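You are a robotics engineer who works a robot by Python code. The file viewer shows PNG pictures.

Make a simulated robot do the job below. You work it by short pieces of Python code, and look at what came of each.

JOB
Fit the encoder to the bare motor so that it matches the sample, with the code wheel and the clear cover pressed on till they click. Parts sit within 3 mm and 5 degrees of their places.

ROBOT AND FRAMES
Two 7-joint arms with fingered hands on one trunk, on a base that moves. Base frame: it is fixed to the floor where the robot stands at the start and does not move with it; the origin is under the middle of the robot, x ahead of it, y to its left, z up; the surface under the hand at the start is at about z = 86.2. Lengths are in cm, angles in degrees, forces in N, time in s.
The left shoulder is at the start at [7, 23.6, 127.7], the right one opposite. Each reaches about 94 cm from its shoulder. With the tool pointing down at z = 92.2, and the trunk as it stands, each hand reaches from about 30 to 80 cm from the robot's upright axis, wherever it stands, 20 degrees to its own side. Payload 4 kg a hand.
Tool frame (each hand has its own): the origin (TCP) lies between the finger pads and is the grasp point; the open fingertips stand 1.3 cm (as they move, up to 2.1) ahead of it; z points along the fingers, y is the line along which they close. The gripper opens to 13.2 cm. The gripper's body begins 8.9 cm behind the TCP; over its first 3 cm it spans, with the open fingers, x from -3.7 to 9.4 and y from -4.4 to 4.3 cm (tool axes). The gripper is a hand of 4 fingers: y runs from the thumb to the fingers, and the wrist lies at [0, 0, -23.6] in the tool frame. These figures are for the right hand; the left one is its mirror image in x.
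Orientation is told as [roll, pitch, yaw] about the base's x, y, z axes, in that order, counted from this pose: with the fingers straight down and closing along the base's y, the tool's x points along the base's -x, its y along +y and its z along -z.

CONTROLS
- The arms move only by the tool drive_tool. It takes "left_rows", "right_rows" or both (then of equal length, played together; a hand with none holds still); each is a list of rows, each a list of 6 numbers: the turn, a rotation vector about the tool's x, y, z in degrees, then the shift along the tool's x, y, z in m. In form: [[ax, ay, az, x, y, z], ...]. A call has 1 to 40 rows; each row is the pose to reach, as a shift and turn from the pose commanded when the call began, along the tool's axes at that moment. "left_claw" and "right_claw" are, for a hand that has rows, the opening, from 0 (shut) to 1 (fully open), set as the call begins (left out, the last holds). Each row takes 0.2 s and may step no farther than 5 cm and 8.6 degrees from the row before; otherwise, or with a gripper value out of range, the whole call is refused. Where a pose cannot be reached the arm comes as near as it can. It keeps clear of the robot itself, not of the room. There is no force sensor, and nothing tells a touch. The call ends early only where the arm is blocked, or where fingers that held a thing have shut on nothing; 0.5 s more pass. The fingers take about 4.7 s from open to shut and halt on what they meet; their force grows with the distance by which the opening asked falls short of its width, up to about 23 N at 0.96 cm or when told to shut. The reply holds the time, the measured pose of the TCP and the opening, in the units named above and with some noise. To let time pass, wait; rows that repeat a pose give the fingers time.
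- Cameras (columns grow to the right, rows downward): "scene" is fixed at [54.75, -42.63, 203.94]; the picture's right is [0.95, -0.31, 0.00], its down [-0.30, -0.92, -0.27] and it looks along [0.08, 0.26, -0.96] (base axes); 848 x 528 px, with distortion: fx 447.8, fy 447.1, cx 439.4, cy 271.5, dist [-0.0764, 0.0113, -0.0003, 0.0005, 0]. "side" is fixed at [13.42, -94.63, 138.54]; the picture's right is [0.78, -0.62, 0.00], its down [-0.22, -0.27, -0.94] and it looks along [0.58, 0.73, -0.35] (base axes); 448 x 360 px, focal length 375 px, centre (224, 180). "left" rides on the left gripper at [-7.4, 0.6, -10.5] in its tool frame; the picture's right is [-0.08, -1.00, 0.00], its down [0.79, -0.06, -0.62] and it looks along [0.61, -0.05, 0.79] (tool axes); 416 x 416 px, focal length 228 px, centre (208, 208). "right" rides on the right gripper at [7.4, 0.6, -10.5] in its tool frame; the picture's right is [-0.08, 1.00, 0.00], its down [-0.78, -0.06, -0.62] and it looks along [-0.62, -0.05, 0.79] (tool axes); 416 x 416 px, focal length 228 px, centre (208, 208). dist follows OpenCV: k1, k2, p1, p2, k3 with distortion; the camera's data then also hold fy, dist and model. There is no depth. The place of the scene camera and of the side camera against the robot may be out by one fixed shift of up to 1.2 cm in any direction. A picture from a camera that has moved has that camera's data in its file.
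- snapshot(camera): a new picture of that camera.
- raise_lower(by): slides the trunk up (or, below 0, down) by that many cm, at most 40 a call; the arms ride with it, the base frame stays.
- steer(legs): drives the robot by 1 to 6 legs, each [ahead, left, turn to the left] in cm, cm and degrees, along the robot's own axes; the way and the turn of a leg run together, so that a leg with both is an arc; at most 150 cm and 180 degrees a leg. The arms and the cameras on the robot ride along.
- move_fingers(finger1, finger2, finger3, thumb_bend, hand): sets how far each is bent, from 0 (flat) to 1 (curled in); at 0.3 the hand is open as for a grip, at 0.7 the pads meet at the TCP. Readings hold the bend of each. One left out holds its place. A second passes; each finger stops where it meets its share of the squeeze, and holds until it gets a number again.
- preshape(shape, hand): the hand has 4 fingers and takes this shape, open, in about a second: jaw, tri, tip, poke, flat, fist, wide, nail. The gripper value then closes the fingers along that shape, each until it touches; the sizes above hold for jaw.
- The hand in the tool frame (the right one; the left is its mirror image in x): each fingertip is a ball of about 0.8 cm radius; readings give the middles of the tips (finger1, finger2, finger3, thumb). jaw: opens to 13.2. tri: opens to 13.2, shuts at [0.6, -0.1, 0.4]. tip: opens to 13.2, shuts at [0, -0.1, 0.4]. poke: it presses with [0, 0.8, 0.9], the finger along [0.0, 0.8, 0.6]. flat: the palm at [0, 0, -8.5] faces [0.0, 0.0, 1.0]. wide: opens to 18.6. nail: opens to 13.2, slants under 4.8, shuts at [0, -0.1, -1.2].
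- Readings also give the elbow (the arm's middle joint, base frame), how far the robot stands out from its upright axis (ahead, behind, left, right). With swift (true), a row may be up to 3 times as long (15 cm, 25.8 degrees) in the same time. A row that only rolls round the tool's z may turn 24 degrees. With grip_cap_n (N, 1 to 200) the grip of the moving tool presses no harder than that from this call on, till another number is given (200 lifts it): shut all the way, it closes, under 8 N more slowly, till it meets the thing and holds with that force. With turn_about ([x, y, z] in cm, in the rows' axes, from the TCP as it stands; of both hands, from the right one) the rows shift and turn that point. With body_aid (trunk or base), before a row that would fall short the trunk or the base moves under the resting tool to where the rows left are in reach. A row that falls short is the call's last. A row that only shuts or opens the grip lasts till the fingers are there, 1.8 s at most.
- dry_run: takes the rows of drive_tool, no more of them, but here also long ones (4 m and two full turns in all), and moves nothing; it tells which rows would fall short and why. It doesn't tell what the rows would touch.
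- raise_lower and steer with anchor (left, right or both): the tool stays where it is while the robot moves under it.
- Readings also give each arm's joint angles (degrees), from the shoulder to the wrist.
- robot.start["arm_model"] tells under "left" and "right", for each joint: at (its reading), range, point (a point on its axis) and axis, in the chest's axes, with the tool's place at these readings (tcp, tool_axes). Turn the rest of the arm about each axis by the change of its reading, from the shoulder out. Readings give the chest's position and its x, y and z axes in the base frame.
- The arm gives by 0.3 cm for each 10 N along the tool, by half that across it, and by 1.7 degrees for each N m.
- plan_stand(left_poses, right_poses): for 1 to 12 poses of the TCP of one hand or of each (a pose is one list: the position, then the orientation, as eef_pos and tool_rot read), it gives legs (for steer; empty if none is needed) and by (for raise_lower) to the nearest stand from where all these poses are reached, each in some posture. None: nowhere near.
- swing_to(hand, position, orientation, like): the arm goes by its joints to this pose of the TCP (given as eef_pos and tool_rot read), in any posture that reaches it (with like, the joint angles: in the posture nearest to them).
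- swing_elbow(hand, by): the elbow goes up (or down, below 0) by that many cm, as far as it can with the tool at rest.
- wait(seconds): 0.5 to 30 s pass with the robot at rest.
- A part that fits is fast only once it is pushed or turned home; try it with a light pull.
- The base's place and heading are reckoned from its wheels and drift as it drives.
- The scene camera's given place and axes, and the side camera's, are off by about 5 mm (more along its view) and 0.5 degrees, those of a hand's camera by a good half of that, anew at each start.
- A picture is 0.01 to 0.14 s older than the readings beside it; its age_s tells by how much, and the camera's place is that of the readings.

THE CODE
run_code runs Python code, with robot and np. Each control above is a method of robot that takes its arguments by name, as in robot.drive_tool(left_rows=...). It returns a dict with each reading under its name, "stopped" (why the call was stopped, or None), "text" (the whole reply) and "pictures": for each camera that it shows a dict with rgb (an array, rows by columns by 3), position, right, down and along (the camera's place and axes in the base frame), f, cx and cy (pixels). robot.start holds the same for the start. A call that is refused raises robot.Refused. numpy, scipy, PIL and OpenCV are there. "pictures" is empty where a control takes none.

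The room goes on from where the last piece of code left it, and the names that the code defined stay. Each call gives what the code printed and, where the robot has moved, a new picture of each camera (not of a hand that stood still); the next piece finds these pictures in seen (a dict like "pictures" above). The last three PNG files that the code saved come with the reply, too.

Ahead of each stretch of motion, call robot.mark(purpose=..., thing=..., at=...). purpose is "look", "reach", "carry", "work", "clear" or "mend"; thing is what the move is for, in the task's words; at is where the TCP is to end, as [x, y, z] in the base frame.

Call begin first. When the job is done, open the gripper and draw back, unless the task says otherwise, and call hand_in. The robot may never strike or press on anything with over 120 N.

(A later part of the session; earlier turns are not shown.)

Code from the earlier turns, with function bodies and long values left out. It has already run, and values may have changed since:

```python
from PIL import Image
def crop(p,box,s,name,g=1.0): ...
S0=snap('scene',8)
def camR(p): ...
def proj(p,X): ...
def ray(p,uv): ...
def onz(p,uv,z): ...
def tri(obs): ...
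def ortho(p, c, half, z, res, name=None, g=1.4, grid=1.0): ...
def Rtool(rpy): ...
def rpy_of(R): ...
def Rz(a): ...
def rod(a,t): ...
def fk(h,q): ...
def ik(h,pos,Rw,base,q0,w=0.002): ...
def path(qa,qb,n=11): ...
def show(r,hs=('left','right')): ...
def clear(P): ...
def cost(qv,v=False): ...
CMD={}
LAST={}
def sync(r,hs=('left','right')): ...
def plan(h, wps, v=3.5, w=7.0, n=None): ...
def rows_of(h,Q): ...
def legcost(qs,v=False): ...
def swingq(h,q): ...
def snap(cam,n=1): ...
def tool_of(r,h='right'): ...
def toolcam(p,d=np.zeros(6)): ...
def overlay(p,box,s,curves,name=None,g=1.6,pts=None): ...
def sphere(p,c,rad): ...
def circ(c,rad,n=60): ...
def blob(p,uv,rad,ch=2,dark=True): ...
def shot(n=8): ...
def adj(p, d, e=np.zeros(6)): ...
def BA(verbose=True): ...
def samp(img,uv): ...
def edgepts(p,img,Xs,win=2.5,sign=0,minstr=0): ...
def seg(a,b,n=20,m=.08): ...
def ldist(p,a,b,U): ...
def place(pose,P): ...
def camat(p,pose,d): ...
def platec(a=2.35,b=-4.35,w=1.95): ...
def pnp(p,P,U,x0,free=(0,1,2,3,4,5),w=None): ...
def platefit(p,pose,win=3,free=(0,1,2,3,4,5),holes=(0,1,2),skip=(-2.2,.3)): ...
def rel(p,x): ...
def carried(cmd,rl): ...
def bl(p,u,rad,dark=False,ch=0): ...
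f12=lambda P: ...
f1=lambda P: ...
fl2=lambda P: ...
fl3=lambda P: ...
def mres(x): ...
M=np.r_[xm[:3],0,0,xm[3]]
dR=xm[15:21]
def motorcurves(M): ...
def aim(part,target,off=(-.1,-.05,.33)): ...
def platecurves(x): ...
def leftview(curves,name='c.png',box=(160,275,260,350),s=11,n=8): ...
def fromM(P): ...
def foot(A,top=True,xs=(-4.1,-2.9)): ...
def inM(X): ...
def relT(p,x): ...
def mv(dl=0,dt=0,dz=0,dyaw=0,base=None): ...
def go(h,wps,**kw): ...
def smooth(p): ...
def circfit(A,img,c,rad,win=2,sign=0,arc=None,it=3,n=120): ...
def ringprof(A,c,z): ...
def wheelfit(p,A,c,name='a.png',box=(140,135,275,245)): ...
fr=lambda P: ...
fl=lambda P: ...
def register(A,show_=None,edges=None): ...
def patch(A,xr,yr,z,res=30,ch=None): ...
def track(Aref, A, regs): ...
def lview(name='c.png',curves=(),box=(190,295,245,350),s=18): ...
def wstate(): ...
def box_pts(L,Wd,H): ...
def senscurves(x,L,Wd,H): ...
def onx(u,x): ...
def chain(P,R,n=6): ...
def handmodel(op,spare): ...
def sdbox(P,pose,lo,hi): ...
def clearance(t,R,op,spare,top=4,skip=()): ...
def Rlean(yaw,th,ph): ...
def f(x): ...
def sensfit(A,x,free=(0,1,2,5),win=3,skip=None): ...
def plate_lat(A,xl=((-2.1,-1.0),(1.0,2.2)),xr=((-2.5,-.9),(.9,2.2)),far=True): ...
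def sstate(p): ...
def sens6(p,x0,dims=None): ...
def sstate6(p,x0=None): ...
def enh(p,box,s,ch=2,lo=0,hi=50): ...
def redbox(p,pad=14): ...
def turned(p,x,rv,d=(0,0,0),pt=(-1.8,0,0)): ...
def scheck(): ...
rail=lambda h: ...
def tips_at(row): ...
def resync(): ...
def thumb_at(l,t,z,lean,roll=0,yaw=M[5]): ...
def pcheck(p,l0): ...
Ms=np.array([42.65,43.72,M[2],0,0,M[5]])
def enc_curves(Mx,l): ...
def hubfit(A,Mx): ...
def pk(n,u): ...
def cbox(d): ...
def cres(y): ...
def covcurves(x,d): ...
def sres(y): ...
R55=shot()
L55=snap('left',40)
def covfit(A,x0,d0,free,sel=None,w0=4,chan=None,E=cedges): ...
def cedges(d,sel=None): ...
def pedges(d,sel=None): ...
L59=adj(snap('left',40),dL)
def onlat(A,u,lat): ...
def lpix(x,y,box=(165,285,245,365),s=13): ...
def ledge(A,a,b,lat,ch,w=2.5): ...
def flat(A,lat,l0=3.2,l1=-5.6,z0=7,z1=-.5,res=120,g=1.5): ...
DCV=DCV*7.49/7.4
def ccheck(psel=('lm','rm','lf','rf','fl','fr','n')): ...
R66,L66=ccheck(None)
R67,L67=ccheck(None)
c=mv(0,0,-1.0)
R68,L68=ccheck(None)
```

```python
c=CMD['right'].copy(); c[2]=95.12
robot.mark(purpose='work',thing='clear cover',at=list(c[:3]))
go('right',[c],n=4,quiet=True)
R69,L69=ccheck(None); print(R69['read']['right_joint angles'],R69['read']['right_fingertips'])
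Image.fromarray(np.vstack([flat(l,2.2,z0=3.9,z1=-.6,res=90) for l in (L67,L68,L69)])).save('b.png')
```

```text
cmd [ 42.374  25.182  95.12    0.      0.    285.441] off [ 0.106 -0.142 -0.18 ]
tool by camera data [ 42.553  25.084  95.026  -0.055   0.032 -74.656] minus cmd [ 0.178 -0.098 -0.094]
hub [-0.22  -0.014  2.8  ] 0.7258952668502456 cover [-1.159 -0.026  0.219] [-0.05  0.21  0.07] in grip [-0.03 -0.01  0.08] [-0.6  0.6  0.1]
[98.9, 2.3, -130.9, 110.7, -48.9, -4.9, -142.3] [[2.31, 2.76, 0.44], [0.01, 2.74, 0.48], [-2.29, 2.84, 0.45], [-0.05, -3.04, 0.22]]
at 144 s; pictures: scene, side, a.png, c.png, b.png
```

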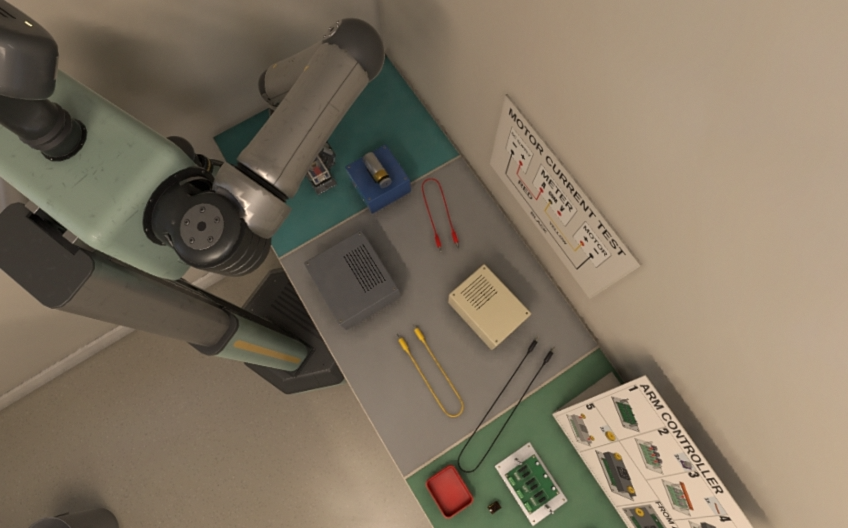

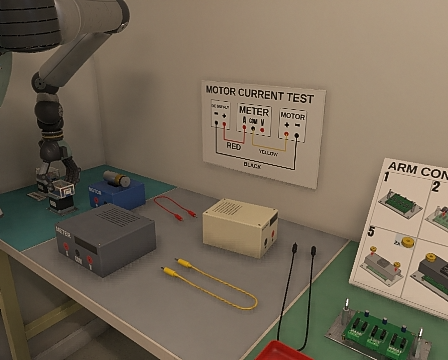

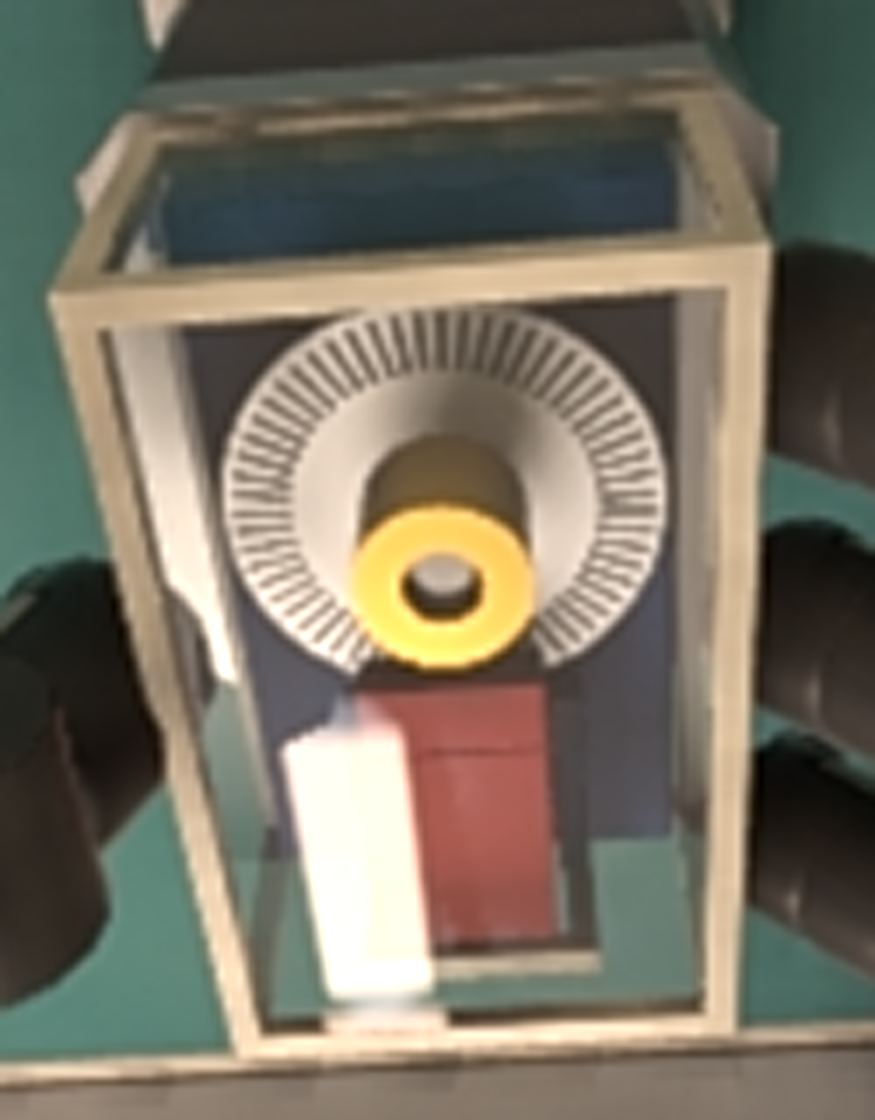

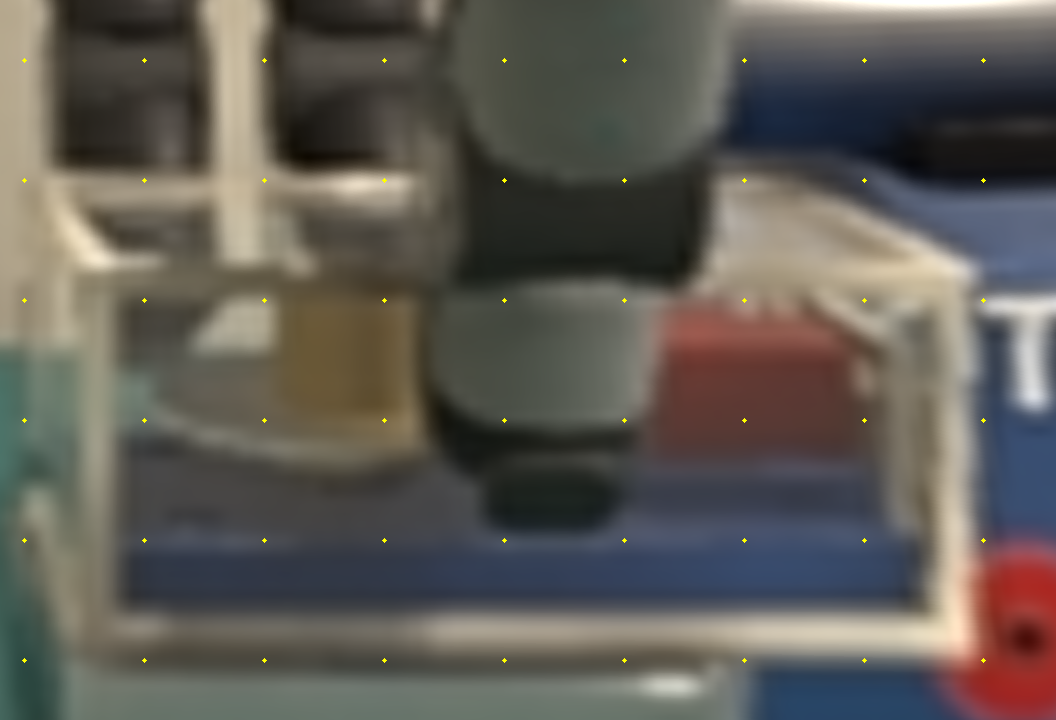

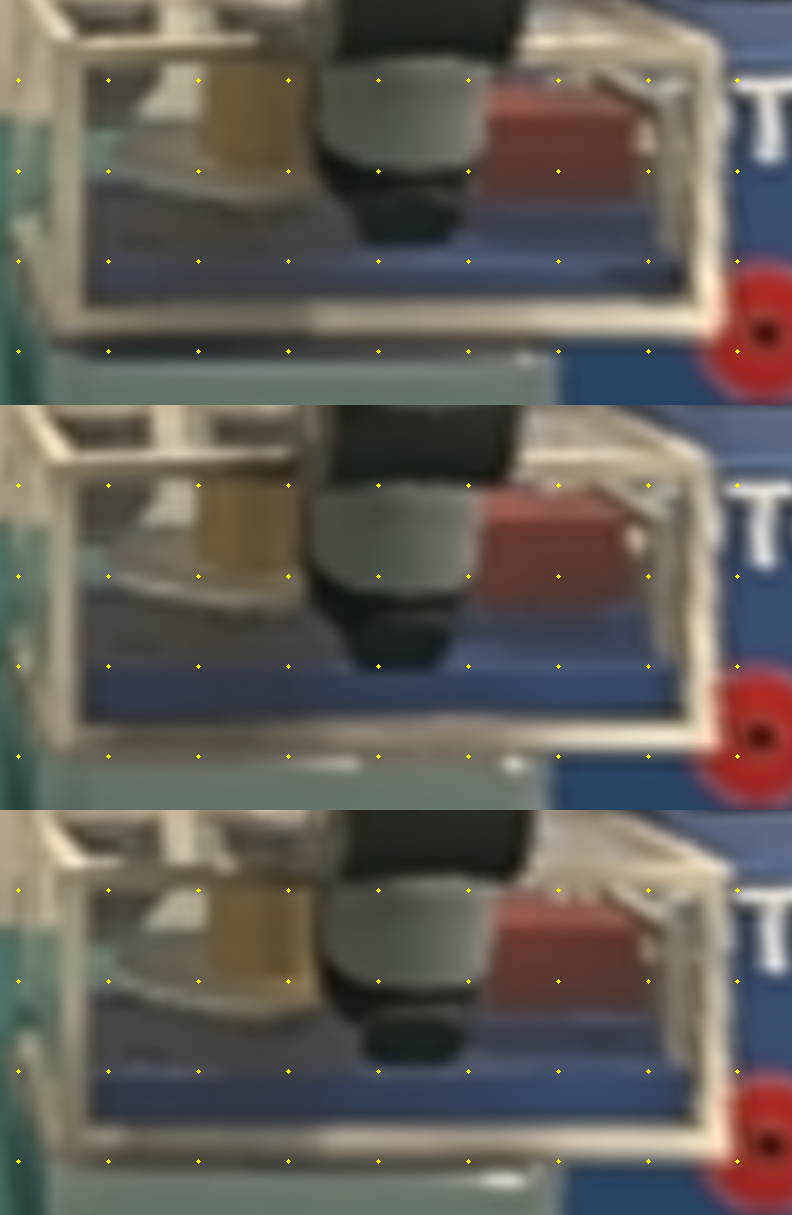

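```python
c=CMD['right'].copy(); c[2]=94.9
end=c.copy(); end[:3]+=Rz(M[5])@[-2.5,0,12.5]
robot.mark(purpose='clear',thing='clear cover',at=list(end[:3]))
go('right',[c],n=1,hold=1,claw=7/13.2,quiet=True); print(LAST['r']['right_opening'],LAST['r']['right_fingertips'])
assert LAST['r']['right_opening']>5.6
up=c.copy(); up[2]+=4
go('right',[up,end],v=3,quiet=True)
R70=shot(30); crop(R70,(160,55,250,175),10,'a.png',1.9)
L70=dict(L59,F=snap('left',40)['F']); Image.fromarray(np.vstack([flat(l,2.2,z0=4.4,z1=-.6,res=110) for l in (dict(L59,F=L55['F']),L70)])).save('c.png')
Image.fromarray(crop(L70,(150,220,416,400),5,None,1.7)[::-1,::-1]).save('b.png')
```

```text
cmd [ 42.374  25.182  94.9     0.      0.    285.441] off [-0.054 -0.182  0.03 ]
4.64 [[2.29, 3.09, 0.54], [0.03, 3.01, 0.51], [-2.31, 2.97, 0.47], [-0.06, -3.28, 0.23]]
Traceback (most recent call last):
  File "code129", line 5, in <module>
    assert LAST['r']['right_opening']>5.6
           ^^^^^^^^^^^^^^^^^^^^^^^^^^^^^^
AssertionError
at 145 s; pictures: scene, right, side
```

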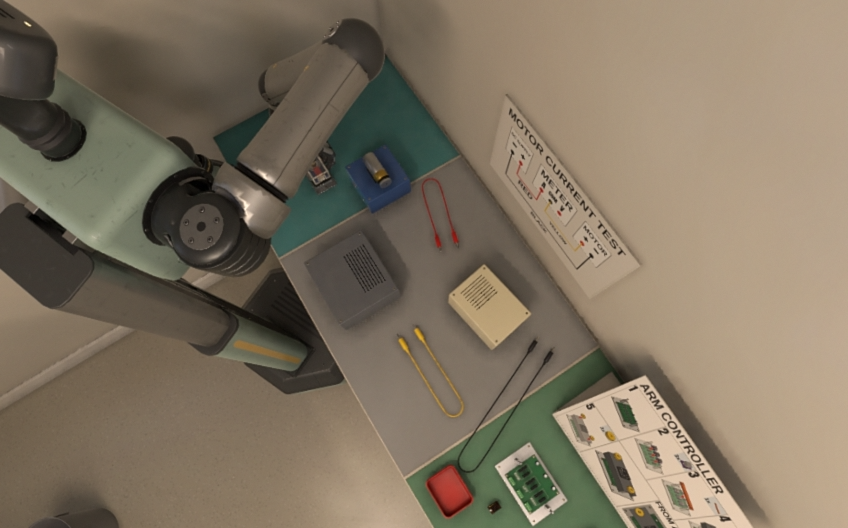

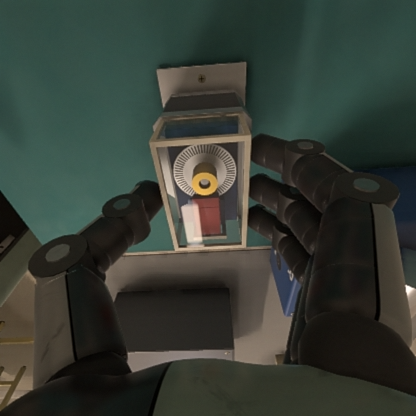

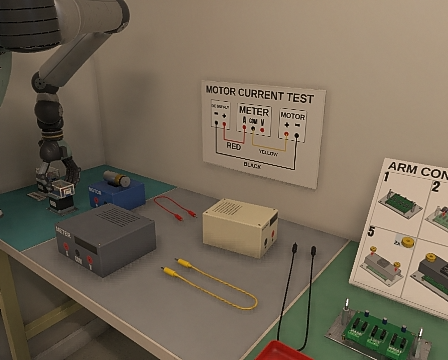

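```python
p=snap('right',6); p=snap('right',6); crop(p,(90,90,330,280),4,'a.png',1.8)
r=robot.snapshot(camera='right'); print({k:v for k,v in r.items() if k not in('pictures',)})
```

```text
{'stopped': None, 'text': 'taken', 'taken': ''}
at 145 s; pictures: a.png
```

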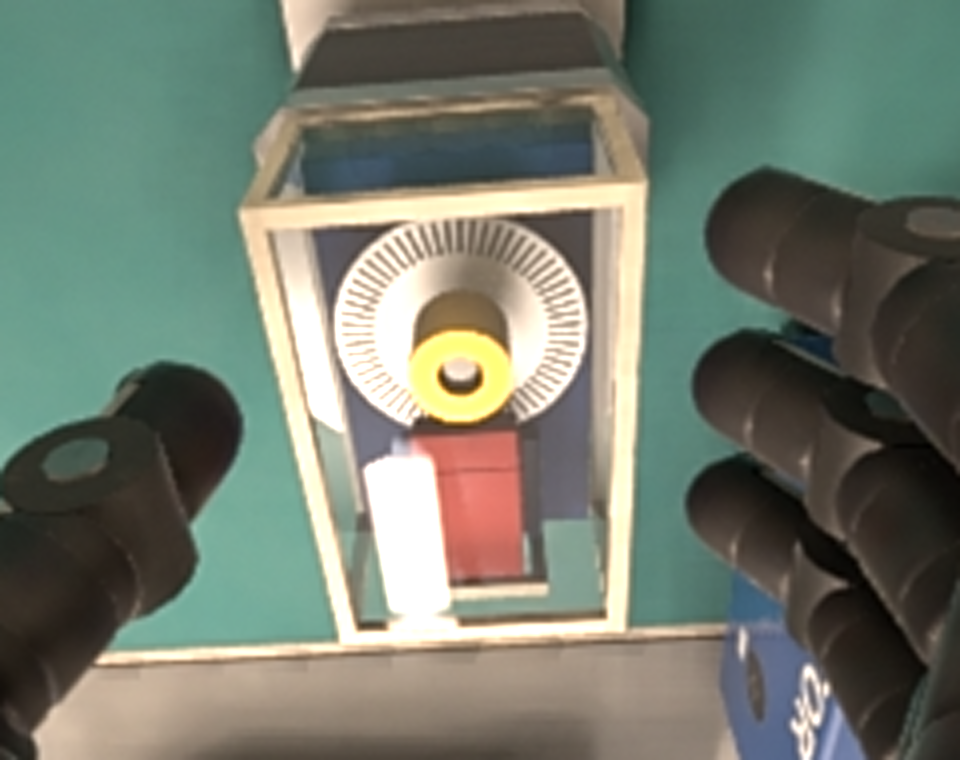

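```python
c=CMD['right'].copy(); up=c.copy(); up[2]+=4
end=c.copy(); end[:3]+=Rz(M[5])@[2.5,-3,12.5]
robot.mark(purpose='clear',thing='clear cover',at=list(end[:3]))
go('right',[up,end],v=3,claw=10/13.2)
R70=shot(30); A70=adj(R70,dR); u=proj(A70,fromM([-1,0,1.5])).round().astype(int); crop(R70,(u[0]-45,u[1]-50,u[0]+45,u[1]+50),10,'a.png',1.7)
L70=dict(L59,F=snap('left',40)['F']); Image.fromarray(np.vstack([flat(l,2.2,z0=4.4,z1=-.6,res=110) for l in (dict(L59,F=L55['F']),L70)])).save('c.png')
Image.fromarray(crop(L70,(150,220,416,400),5,None,1.7)[::-1,::-1]).save('b.png')
```

```text
stopped None t 146.9 base [12.15, 2.19, 39.6] chest [12.31, 2.26, 141.66]
right ('eef_pos', [44.9, 28.22, 107.34]) ('tool_rot', [0.0, 0.1, -74.8]) ('opening', 9.82) ('shape', 'jaw') ('bend', [0.4, 0.4, 0.4, 0.41]) ('fingertips', [[2.2, 5.73, 0.42], [0.0, 5.82, 0.46], [-2.27, 5.67, 0.62], [0.04, -5.9, 0.37]]) ('joint angles', [113.6, 6.6, -122.2, 113.4, -54.4, 10.7, -142.2]) ('elbow', [58.66, 8.22, 154.2])
cmd [ 44.632  28.368 107.4     0.      0.    285.441] off [ 0.268 -0.148 -0.06 ]
tool by camera data [ 44.755  28.273 107.268  -0.158   0.109 -74.626] minus cmd [ 0.122 -0.094 -0.132]
at 147 s; pictures: scene, right, side, a.png, c.png, b.png
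```

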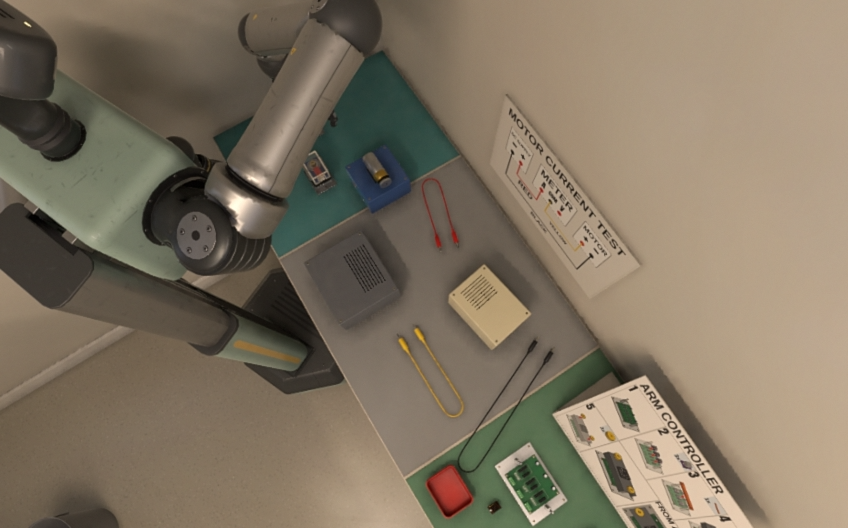

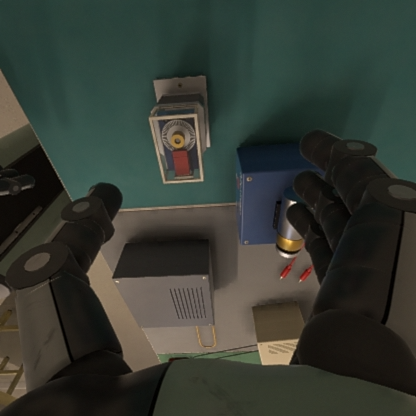

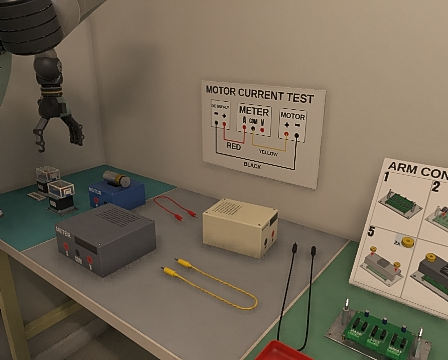

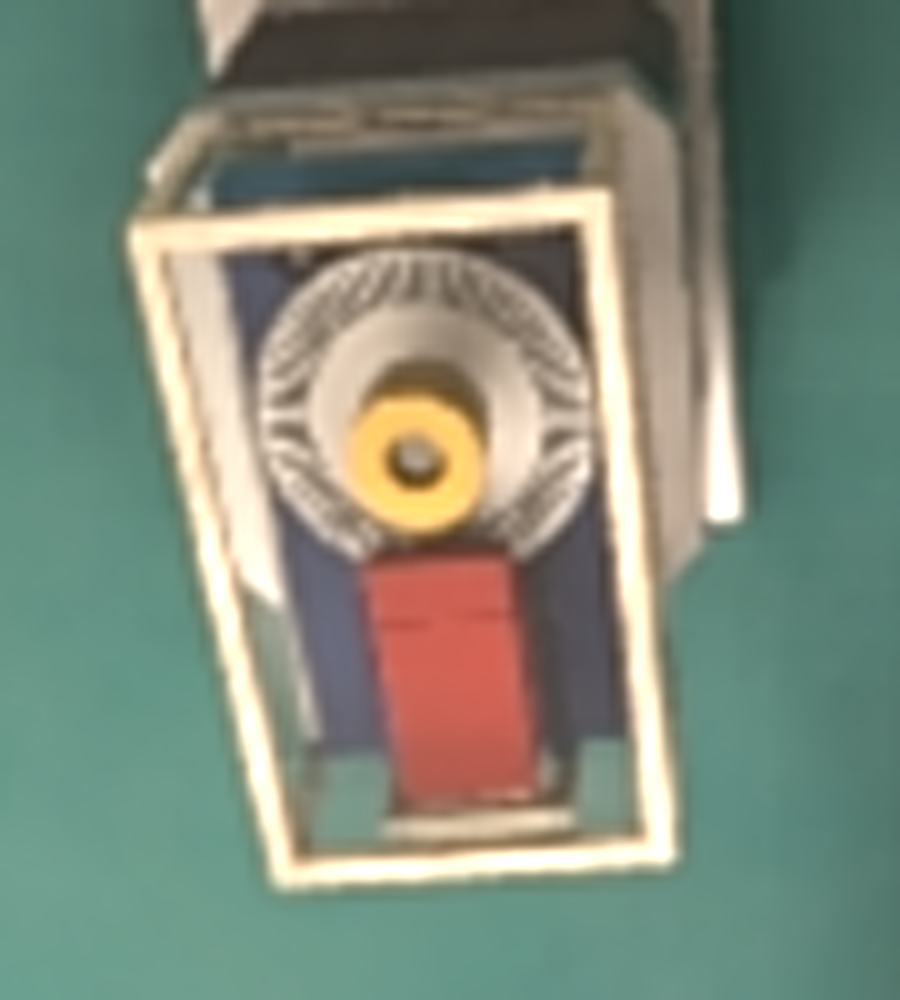

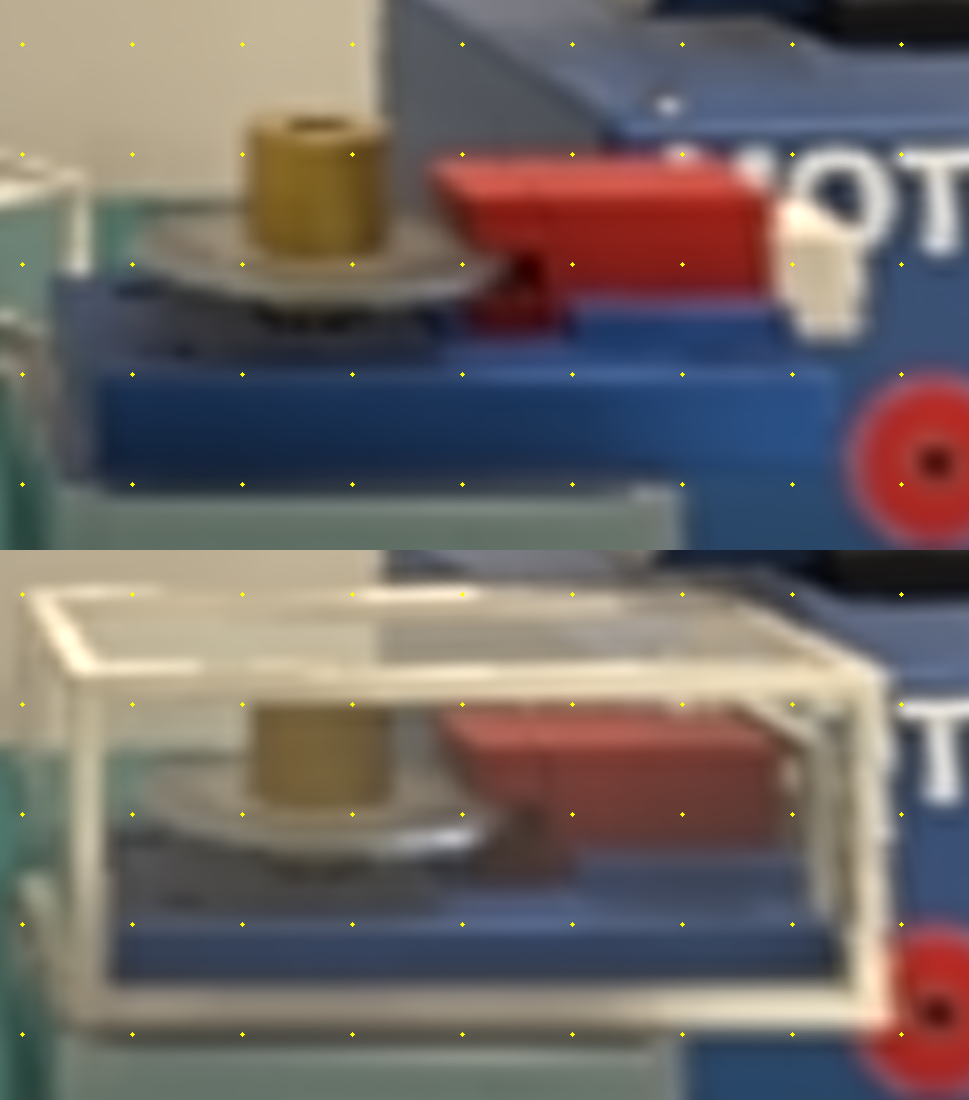

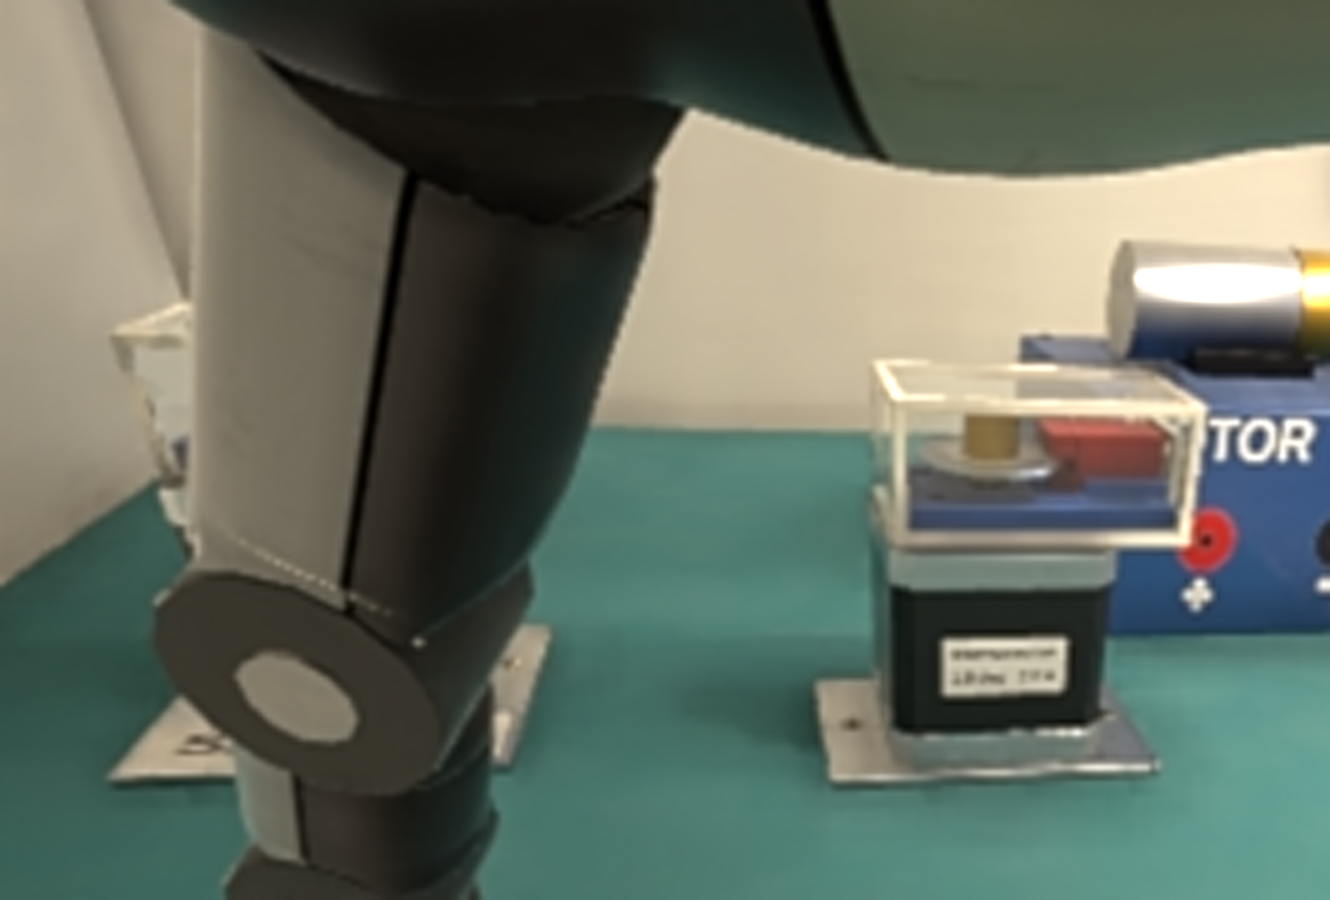

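```python
def model(Mx):
    sq=np.array([[2.86,2.3,0],[2.3,2.86,0],[-2.3,2.86,0],[-2.86,2.3,0],[-2.86,-2.3,0],[-2.3,-2.86,0],[2.3,-2.86,0],[2.86,-2.3,0],[2.86,2.3,0]])
    return enc_curves(Mx,-1.15)+covcurves(np.r_[place(Mx,[-1,0,.05]),Mx[3:]],DCV)+[place(Mx,sq)]
def hubM(A,Mx):
    F=A['F']; u=proj(A,place(Mx,[0,0,2.76])).round().astype(int); G=(F[...,0]-F[...,2])[u[1]-9:u[1]+10,u[0]-9:u[0]+10]
    yy,xx=np.nonzero(G>.72*G.max()); h=onz(A,np.array([xx.mean(),yy.mean()])+u-9+.5,M[2]+2.76); return np.r_[h[:2],Mx[2:]]
ims=[]
for A,Mx,h in ((adj(R55,dR),Ms,40),(A70,M,50)):
    Mx=hubM(A,Mx); u=proj(A,place(Mx,[-1,0,1.5])).round().astype(int)
    ims.append(overlay(A,(u[0]-int(h*.8),u[1]-h,u[0]+int(h*.8),u[1]+h),400//h,model(Mx),None,1.6))
Image.fromarray(np.hstack(ims)).save('a.png')
S70=snap('scene',12); Image.fromarray(np.hstack([crop(S0,(210,40,680,528),1.6,None,1.3),crop(S70,(210,40,680,528),1.6,None,1.3)])).save('b.png')
crop(snap('side',30),(25,155,90,220),15,'c.png',1.9);
```

```text
at 147 s; pictures: a.png, b.png, c.png
```

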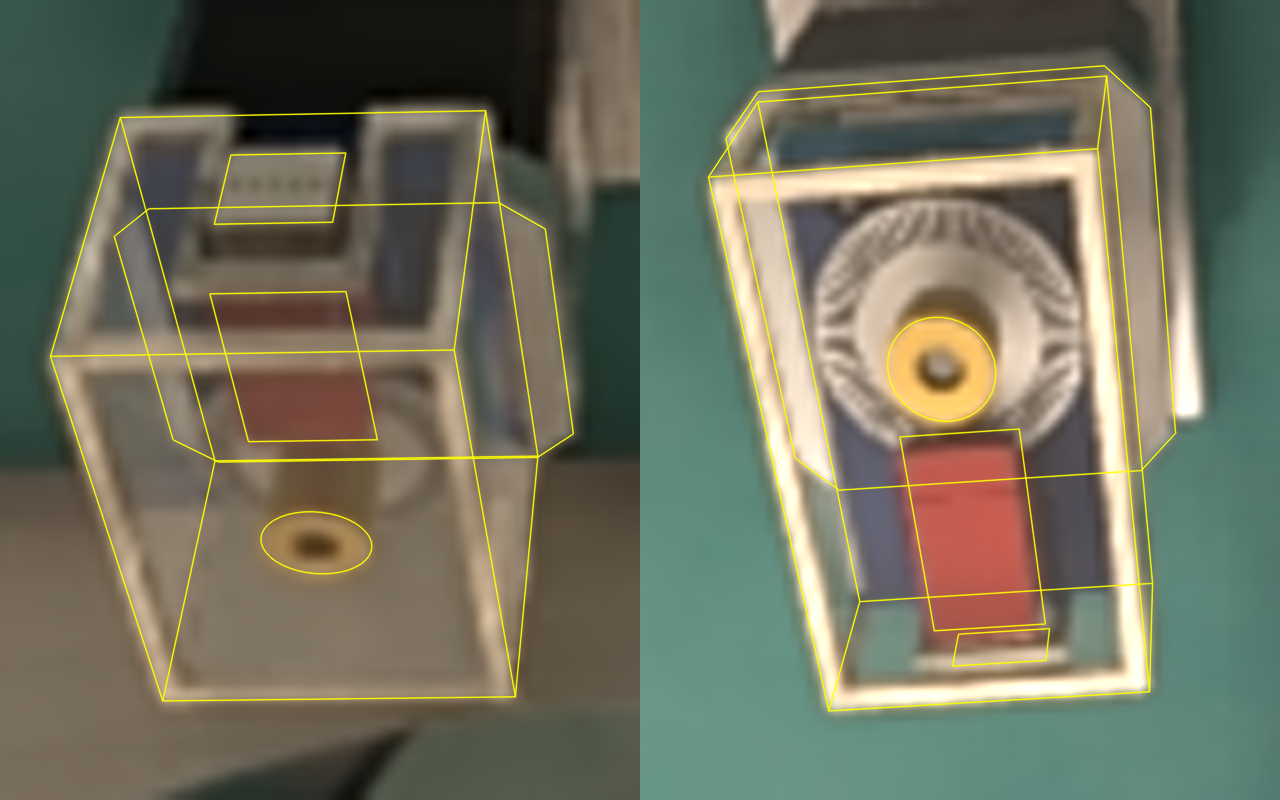

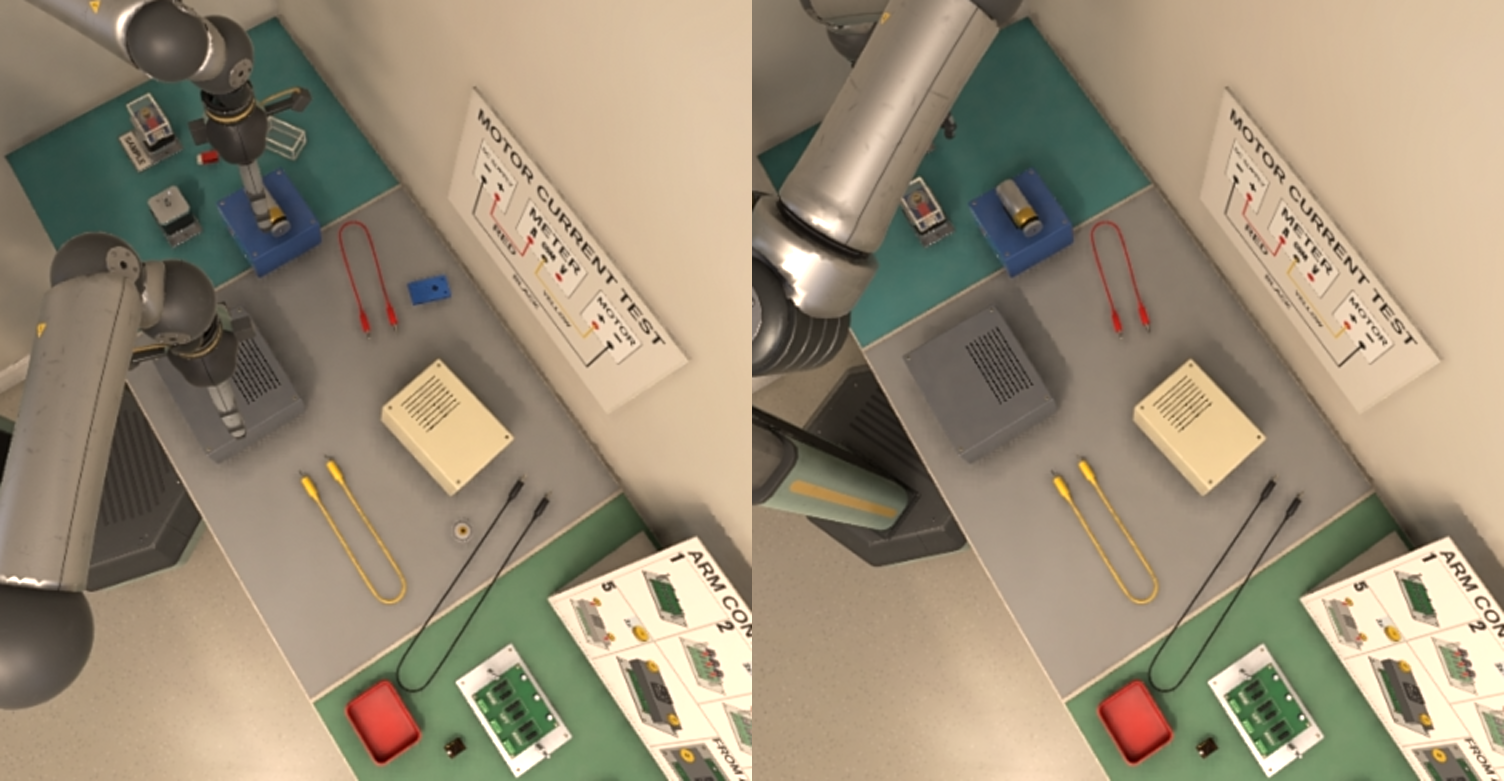

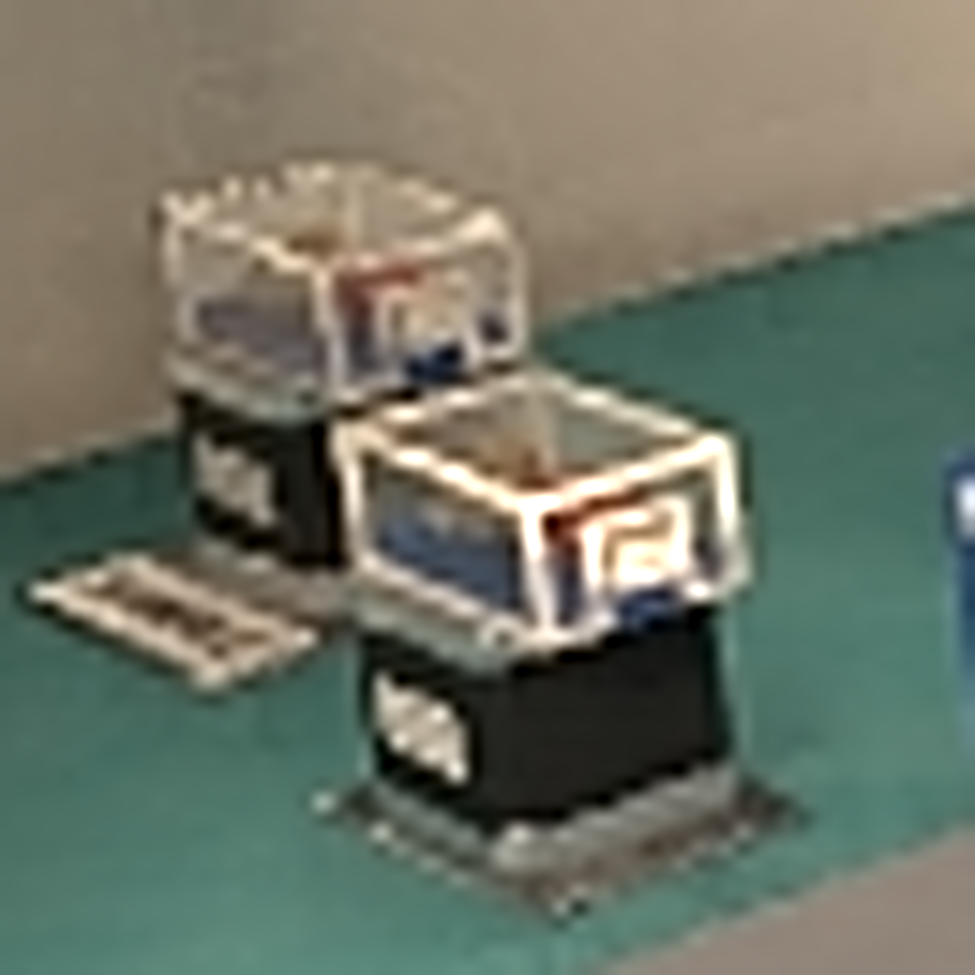

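```python
def sfront(p,Mx,l0):
    A=adj(p,dR); F=A['F']; Mx=hubM(A,Mx); h=np.r_[place(Mx,[0,0,2.76]),.7]
    for w in (1.5,1.2): h,U=circfit(A,F[...,0]-.6*F[...,2],h[:3],h[3],w)
    Mx=np.r_[h[:2],Mx[2:]]; loc=lambda P:(np.array(P)-Mx[:3])@Rz(Mx[5])
    U=edgepts(A,F[...,0]-F[...,1],place(Mx,seg([l0,-.7,2.12],[l0,.7,2.12],20,.05)),3)
    fr=np.median([loc(onz(A,u,M[2]+2.12))[0] for u in U]); cpos=loc(A['position']); return (l0-cpos[0])/(cpos[2]-2.12),fr,h[3]
for n,Mx,l0 in [('R51',M,-1.9),('R52',M,-1.8),('R54',M,-1.15),('R55',M,-1.15),('R59',M,-1.3),('R60',M,-1.3),('R69',M,-1.35),('R70',M,-1.35),('R1',Ms,-1.15),('R12',Ms,-1.1),('R16',Ms,-1.1),('R55',Ms,-1.1)]:
    try: print(n,'sample' if Mx is Ms else 'mine',np.round(sfront(globals()[n],Mx,l0),3))
    except Exception as e: print(n,e)
```

```text
R51 mine [ 0.072 -1.829  0.763]
R52 mine [ 0.916 -1.807  0.723]
R54 mine [ 0.865 -1.146  0.721]
R55 mine [ 0.642 -1.232  0.715]
R59 mine [-0.547 -1.35   0.714]
R60 mine [-0.635 -1.363  0.714]
R69 mine [-0.722 -1.42   0.727]
R70 mine [-0.445 -1.347  0.709]
R1 sample [ 0.814 -1.284  0.725]
R12 sample [ 1.672 -1.121  0.73 ]
R16 sample [ 1.894 -1.141  0.718]
R55 sample [ 1.668 -1.161  0.721]
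at 147 s; pictures: none, as the robot has not moved
```

Request:
hand_in()

```text
Handed in.
```

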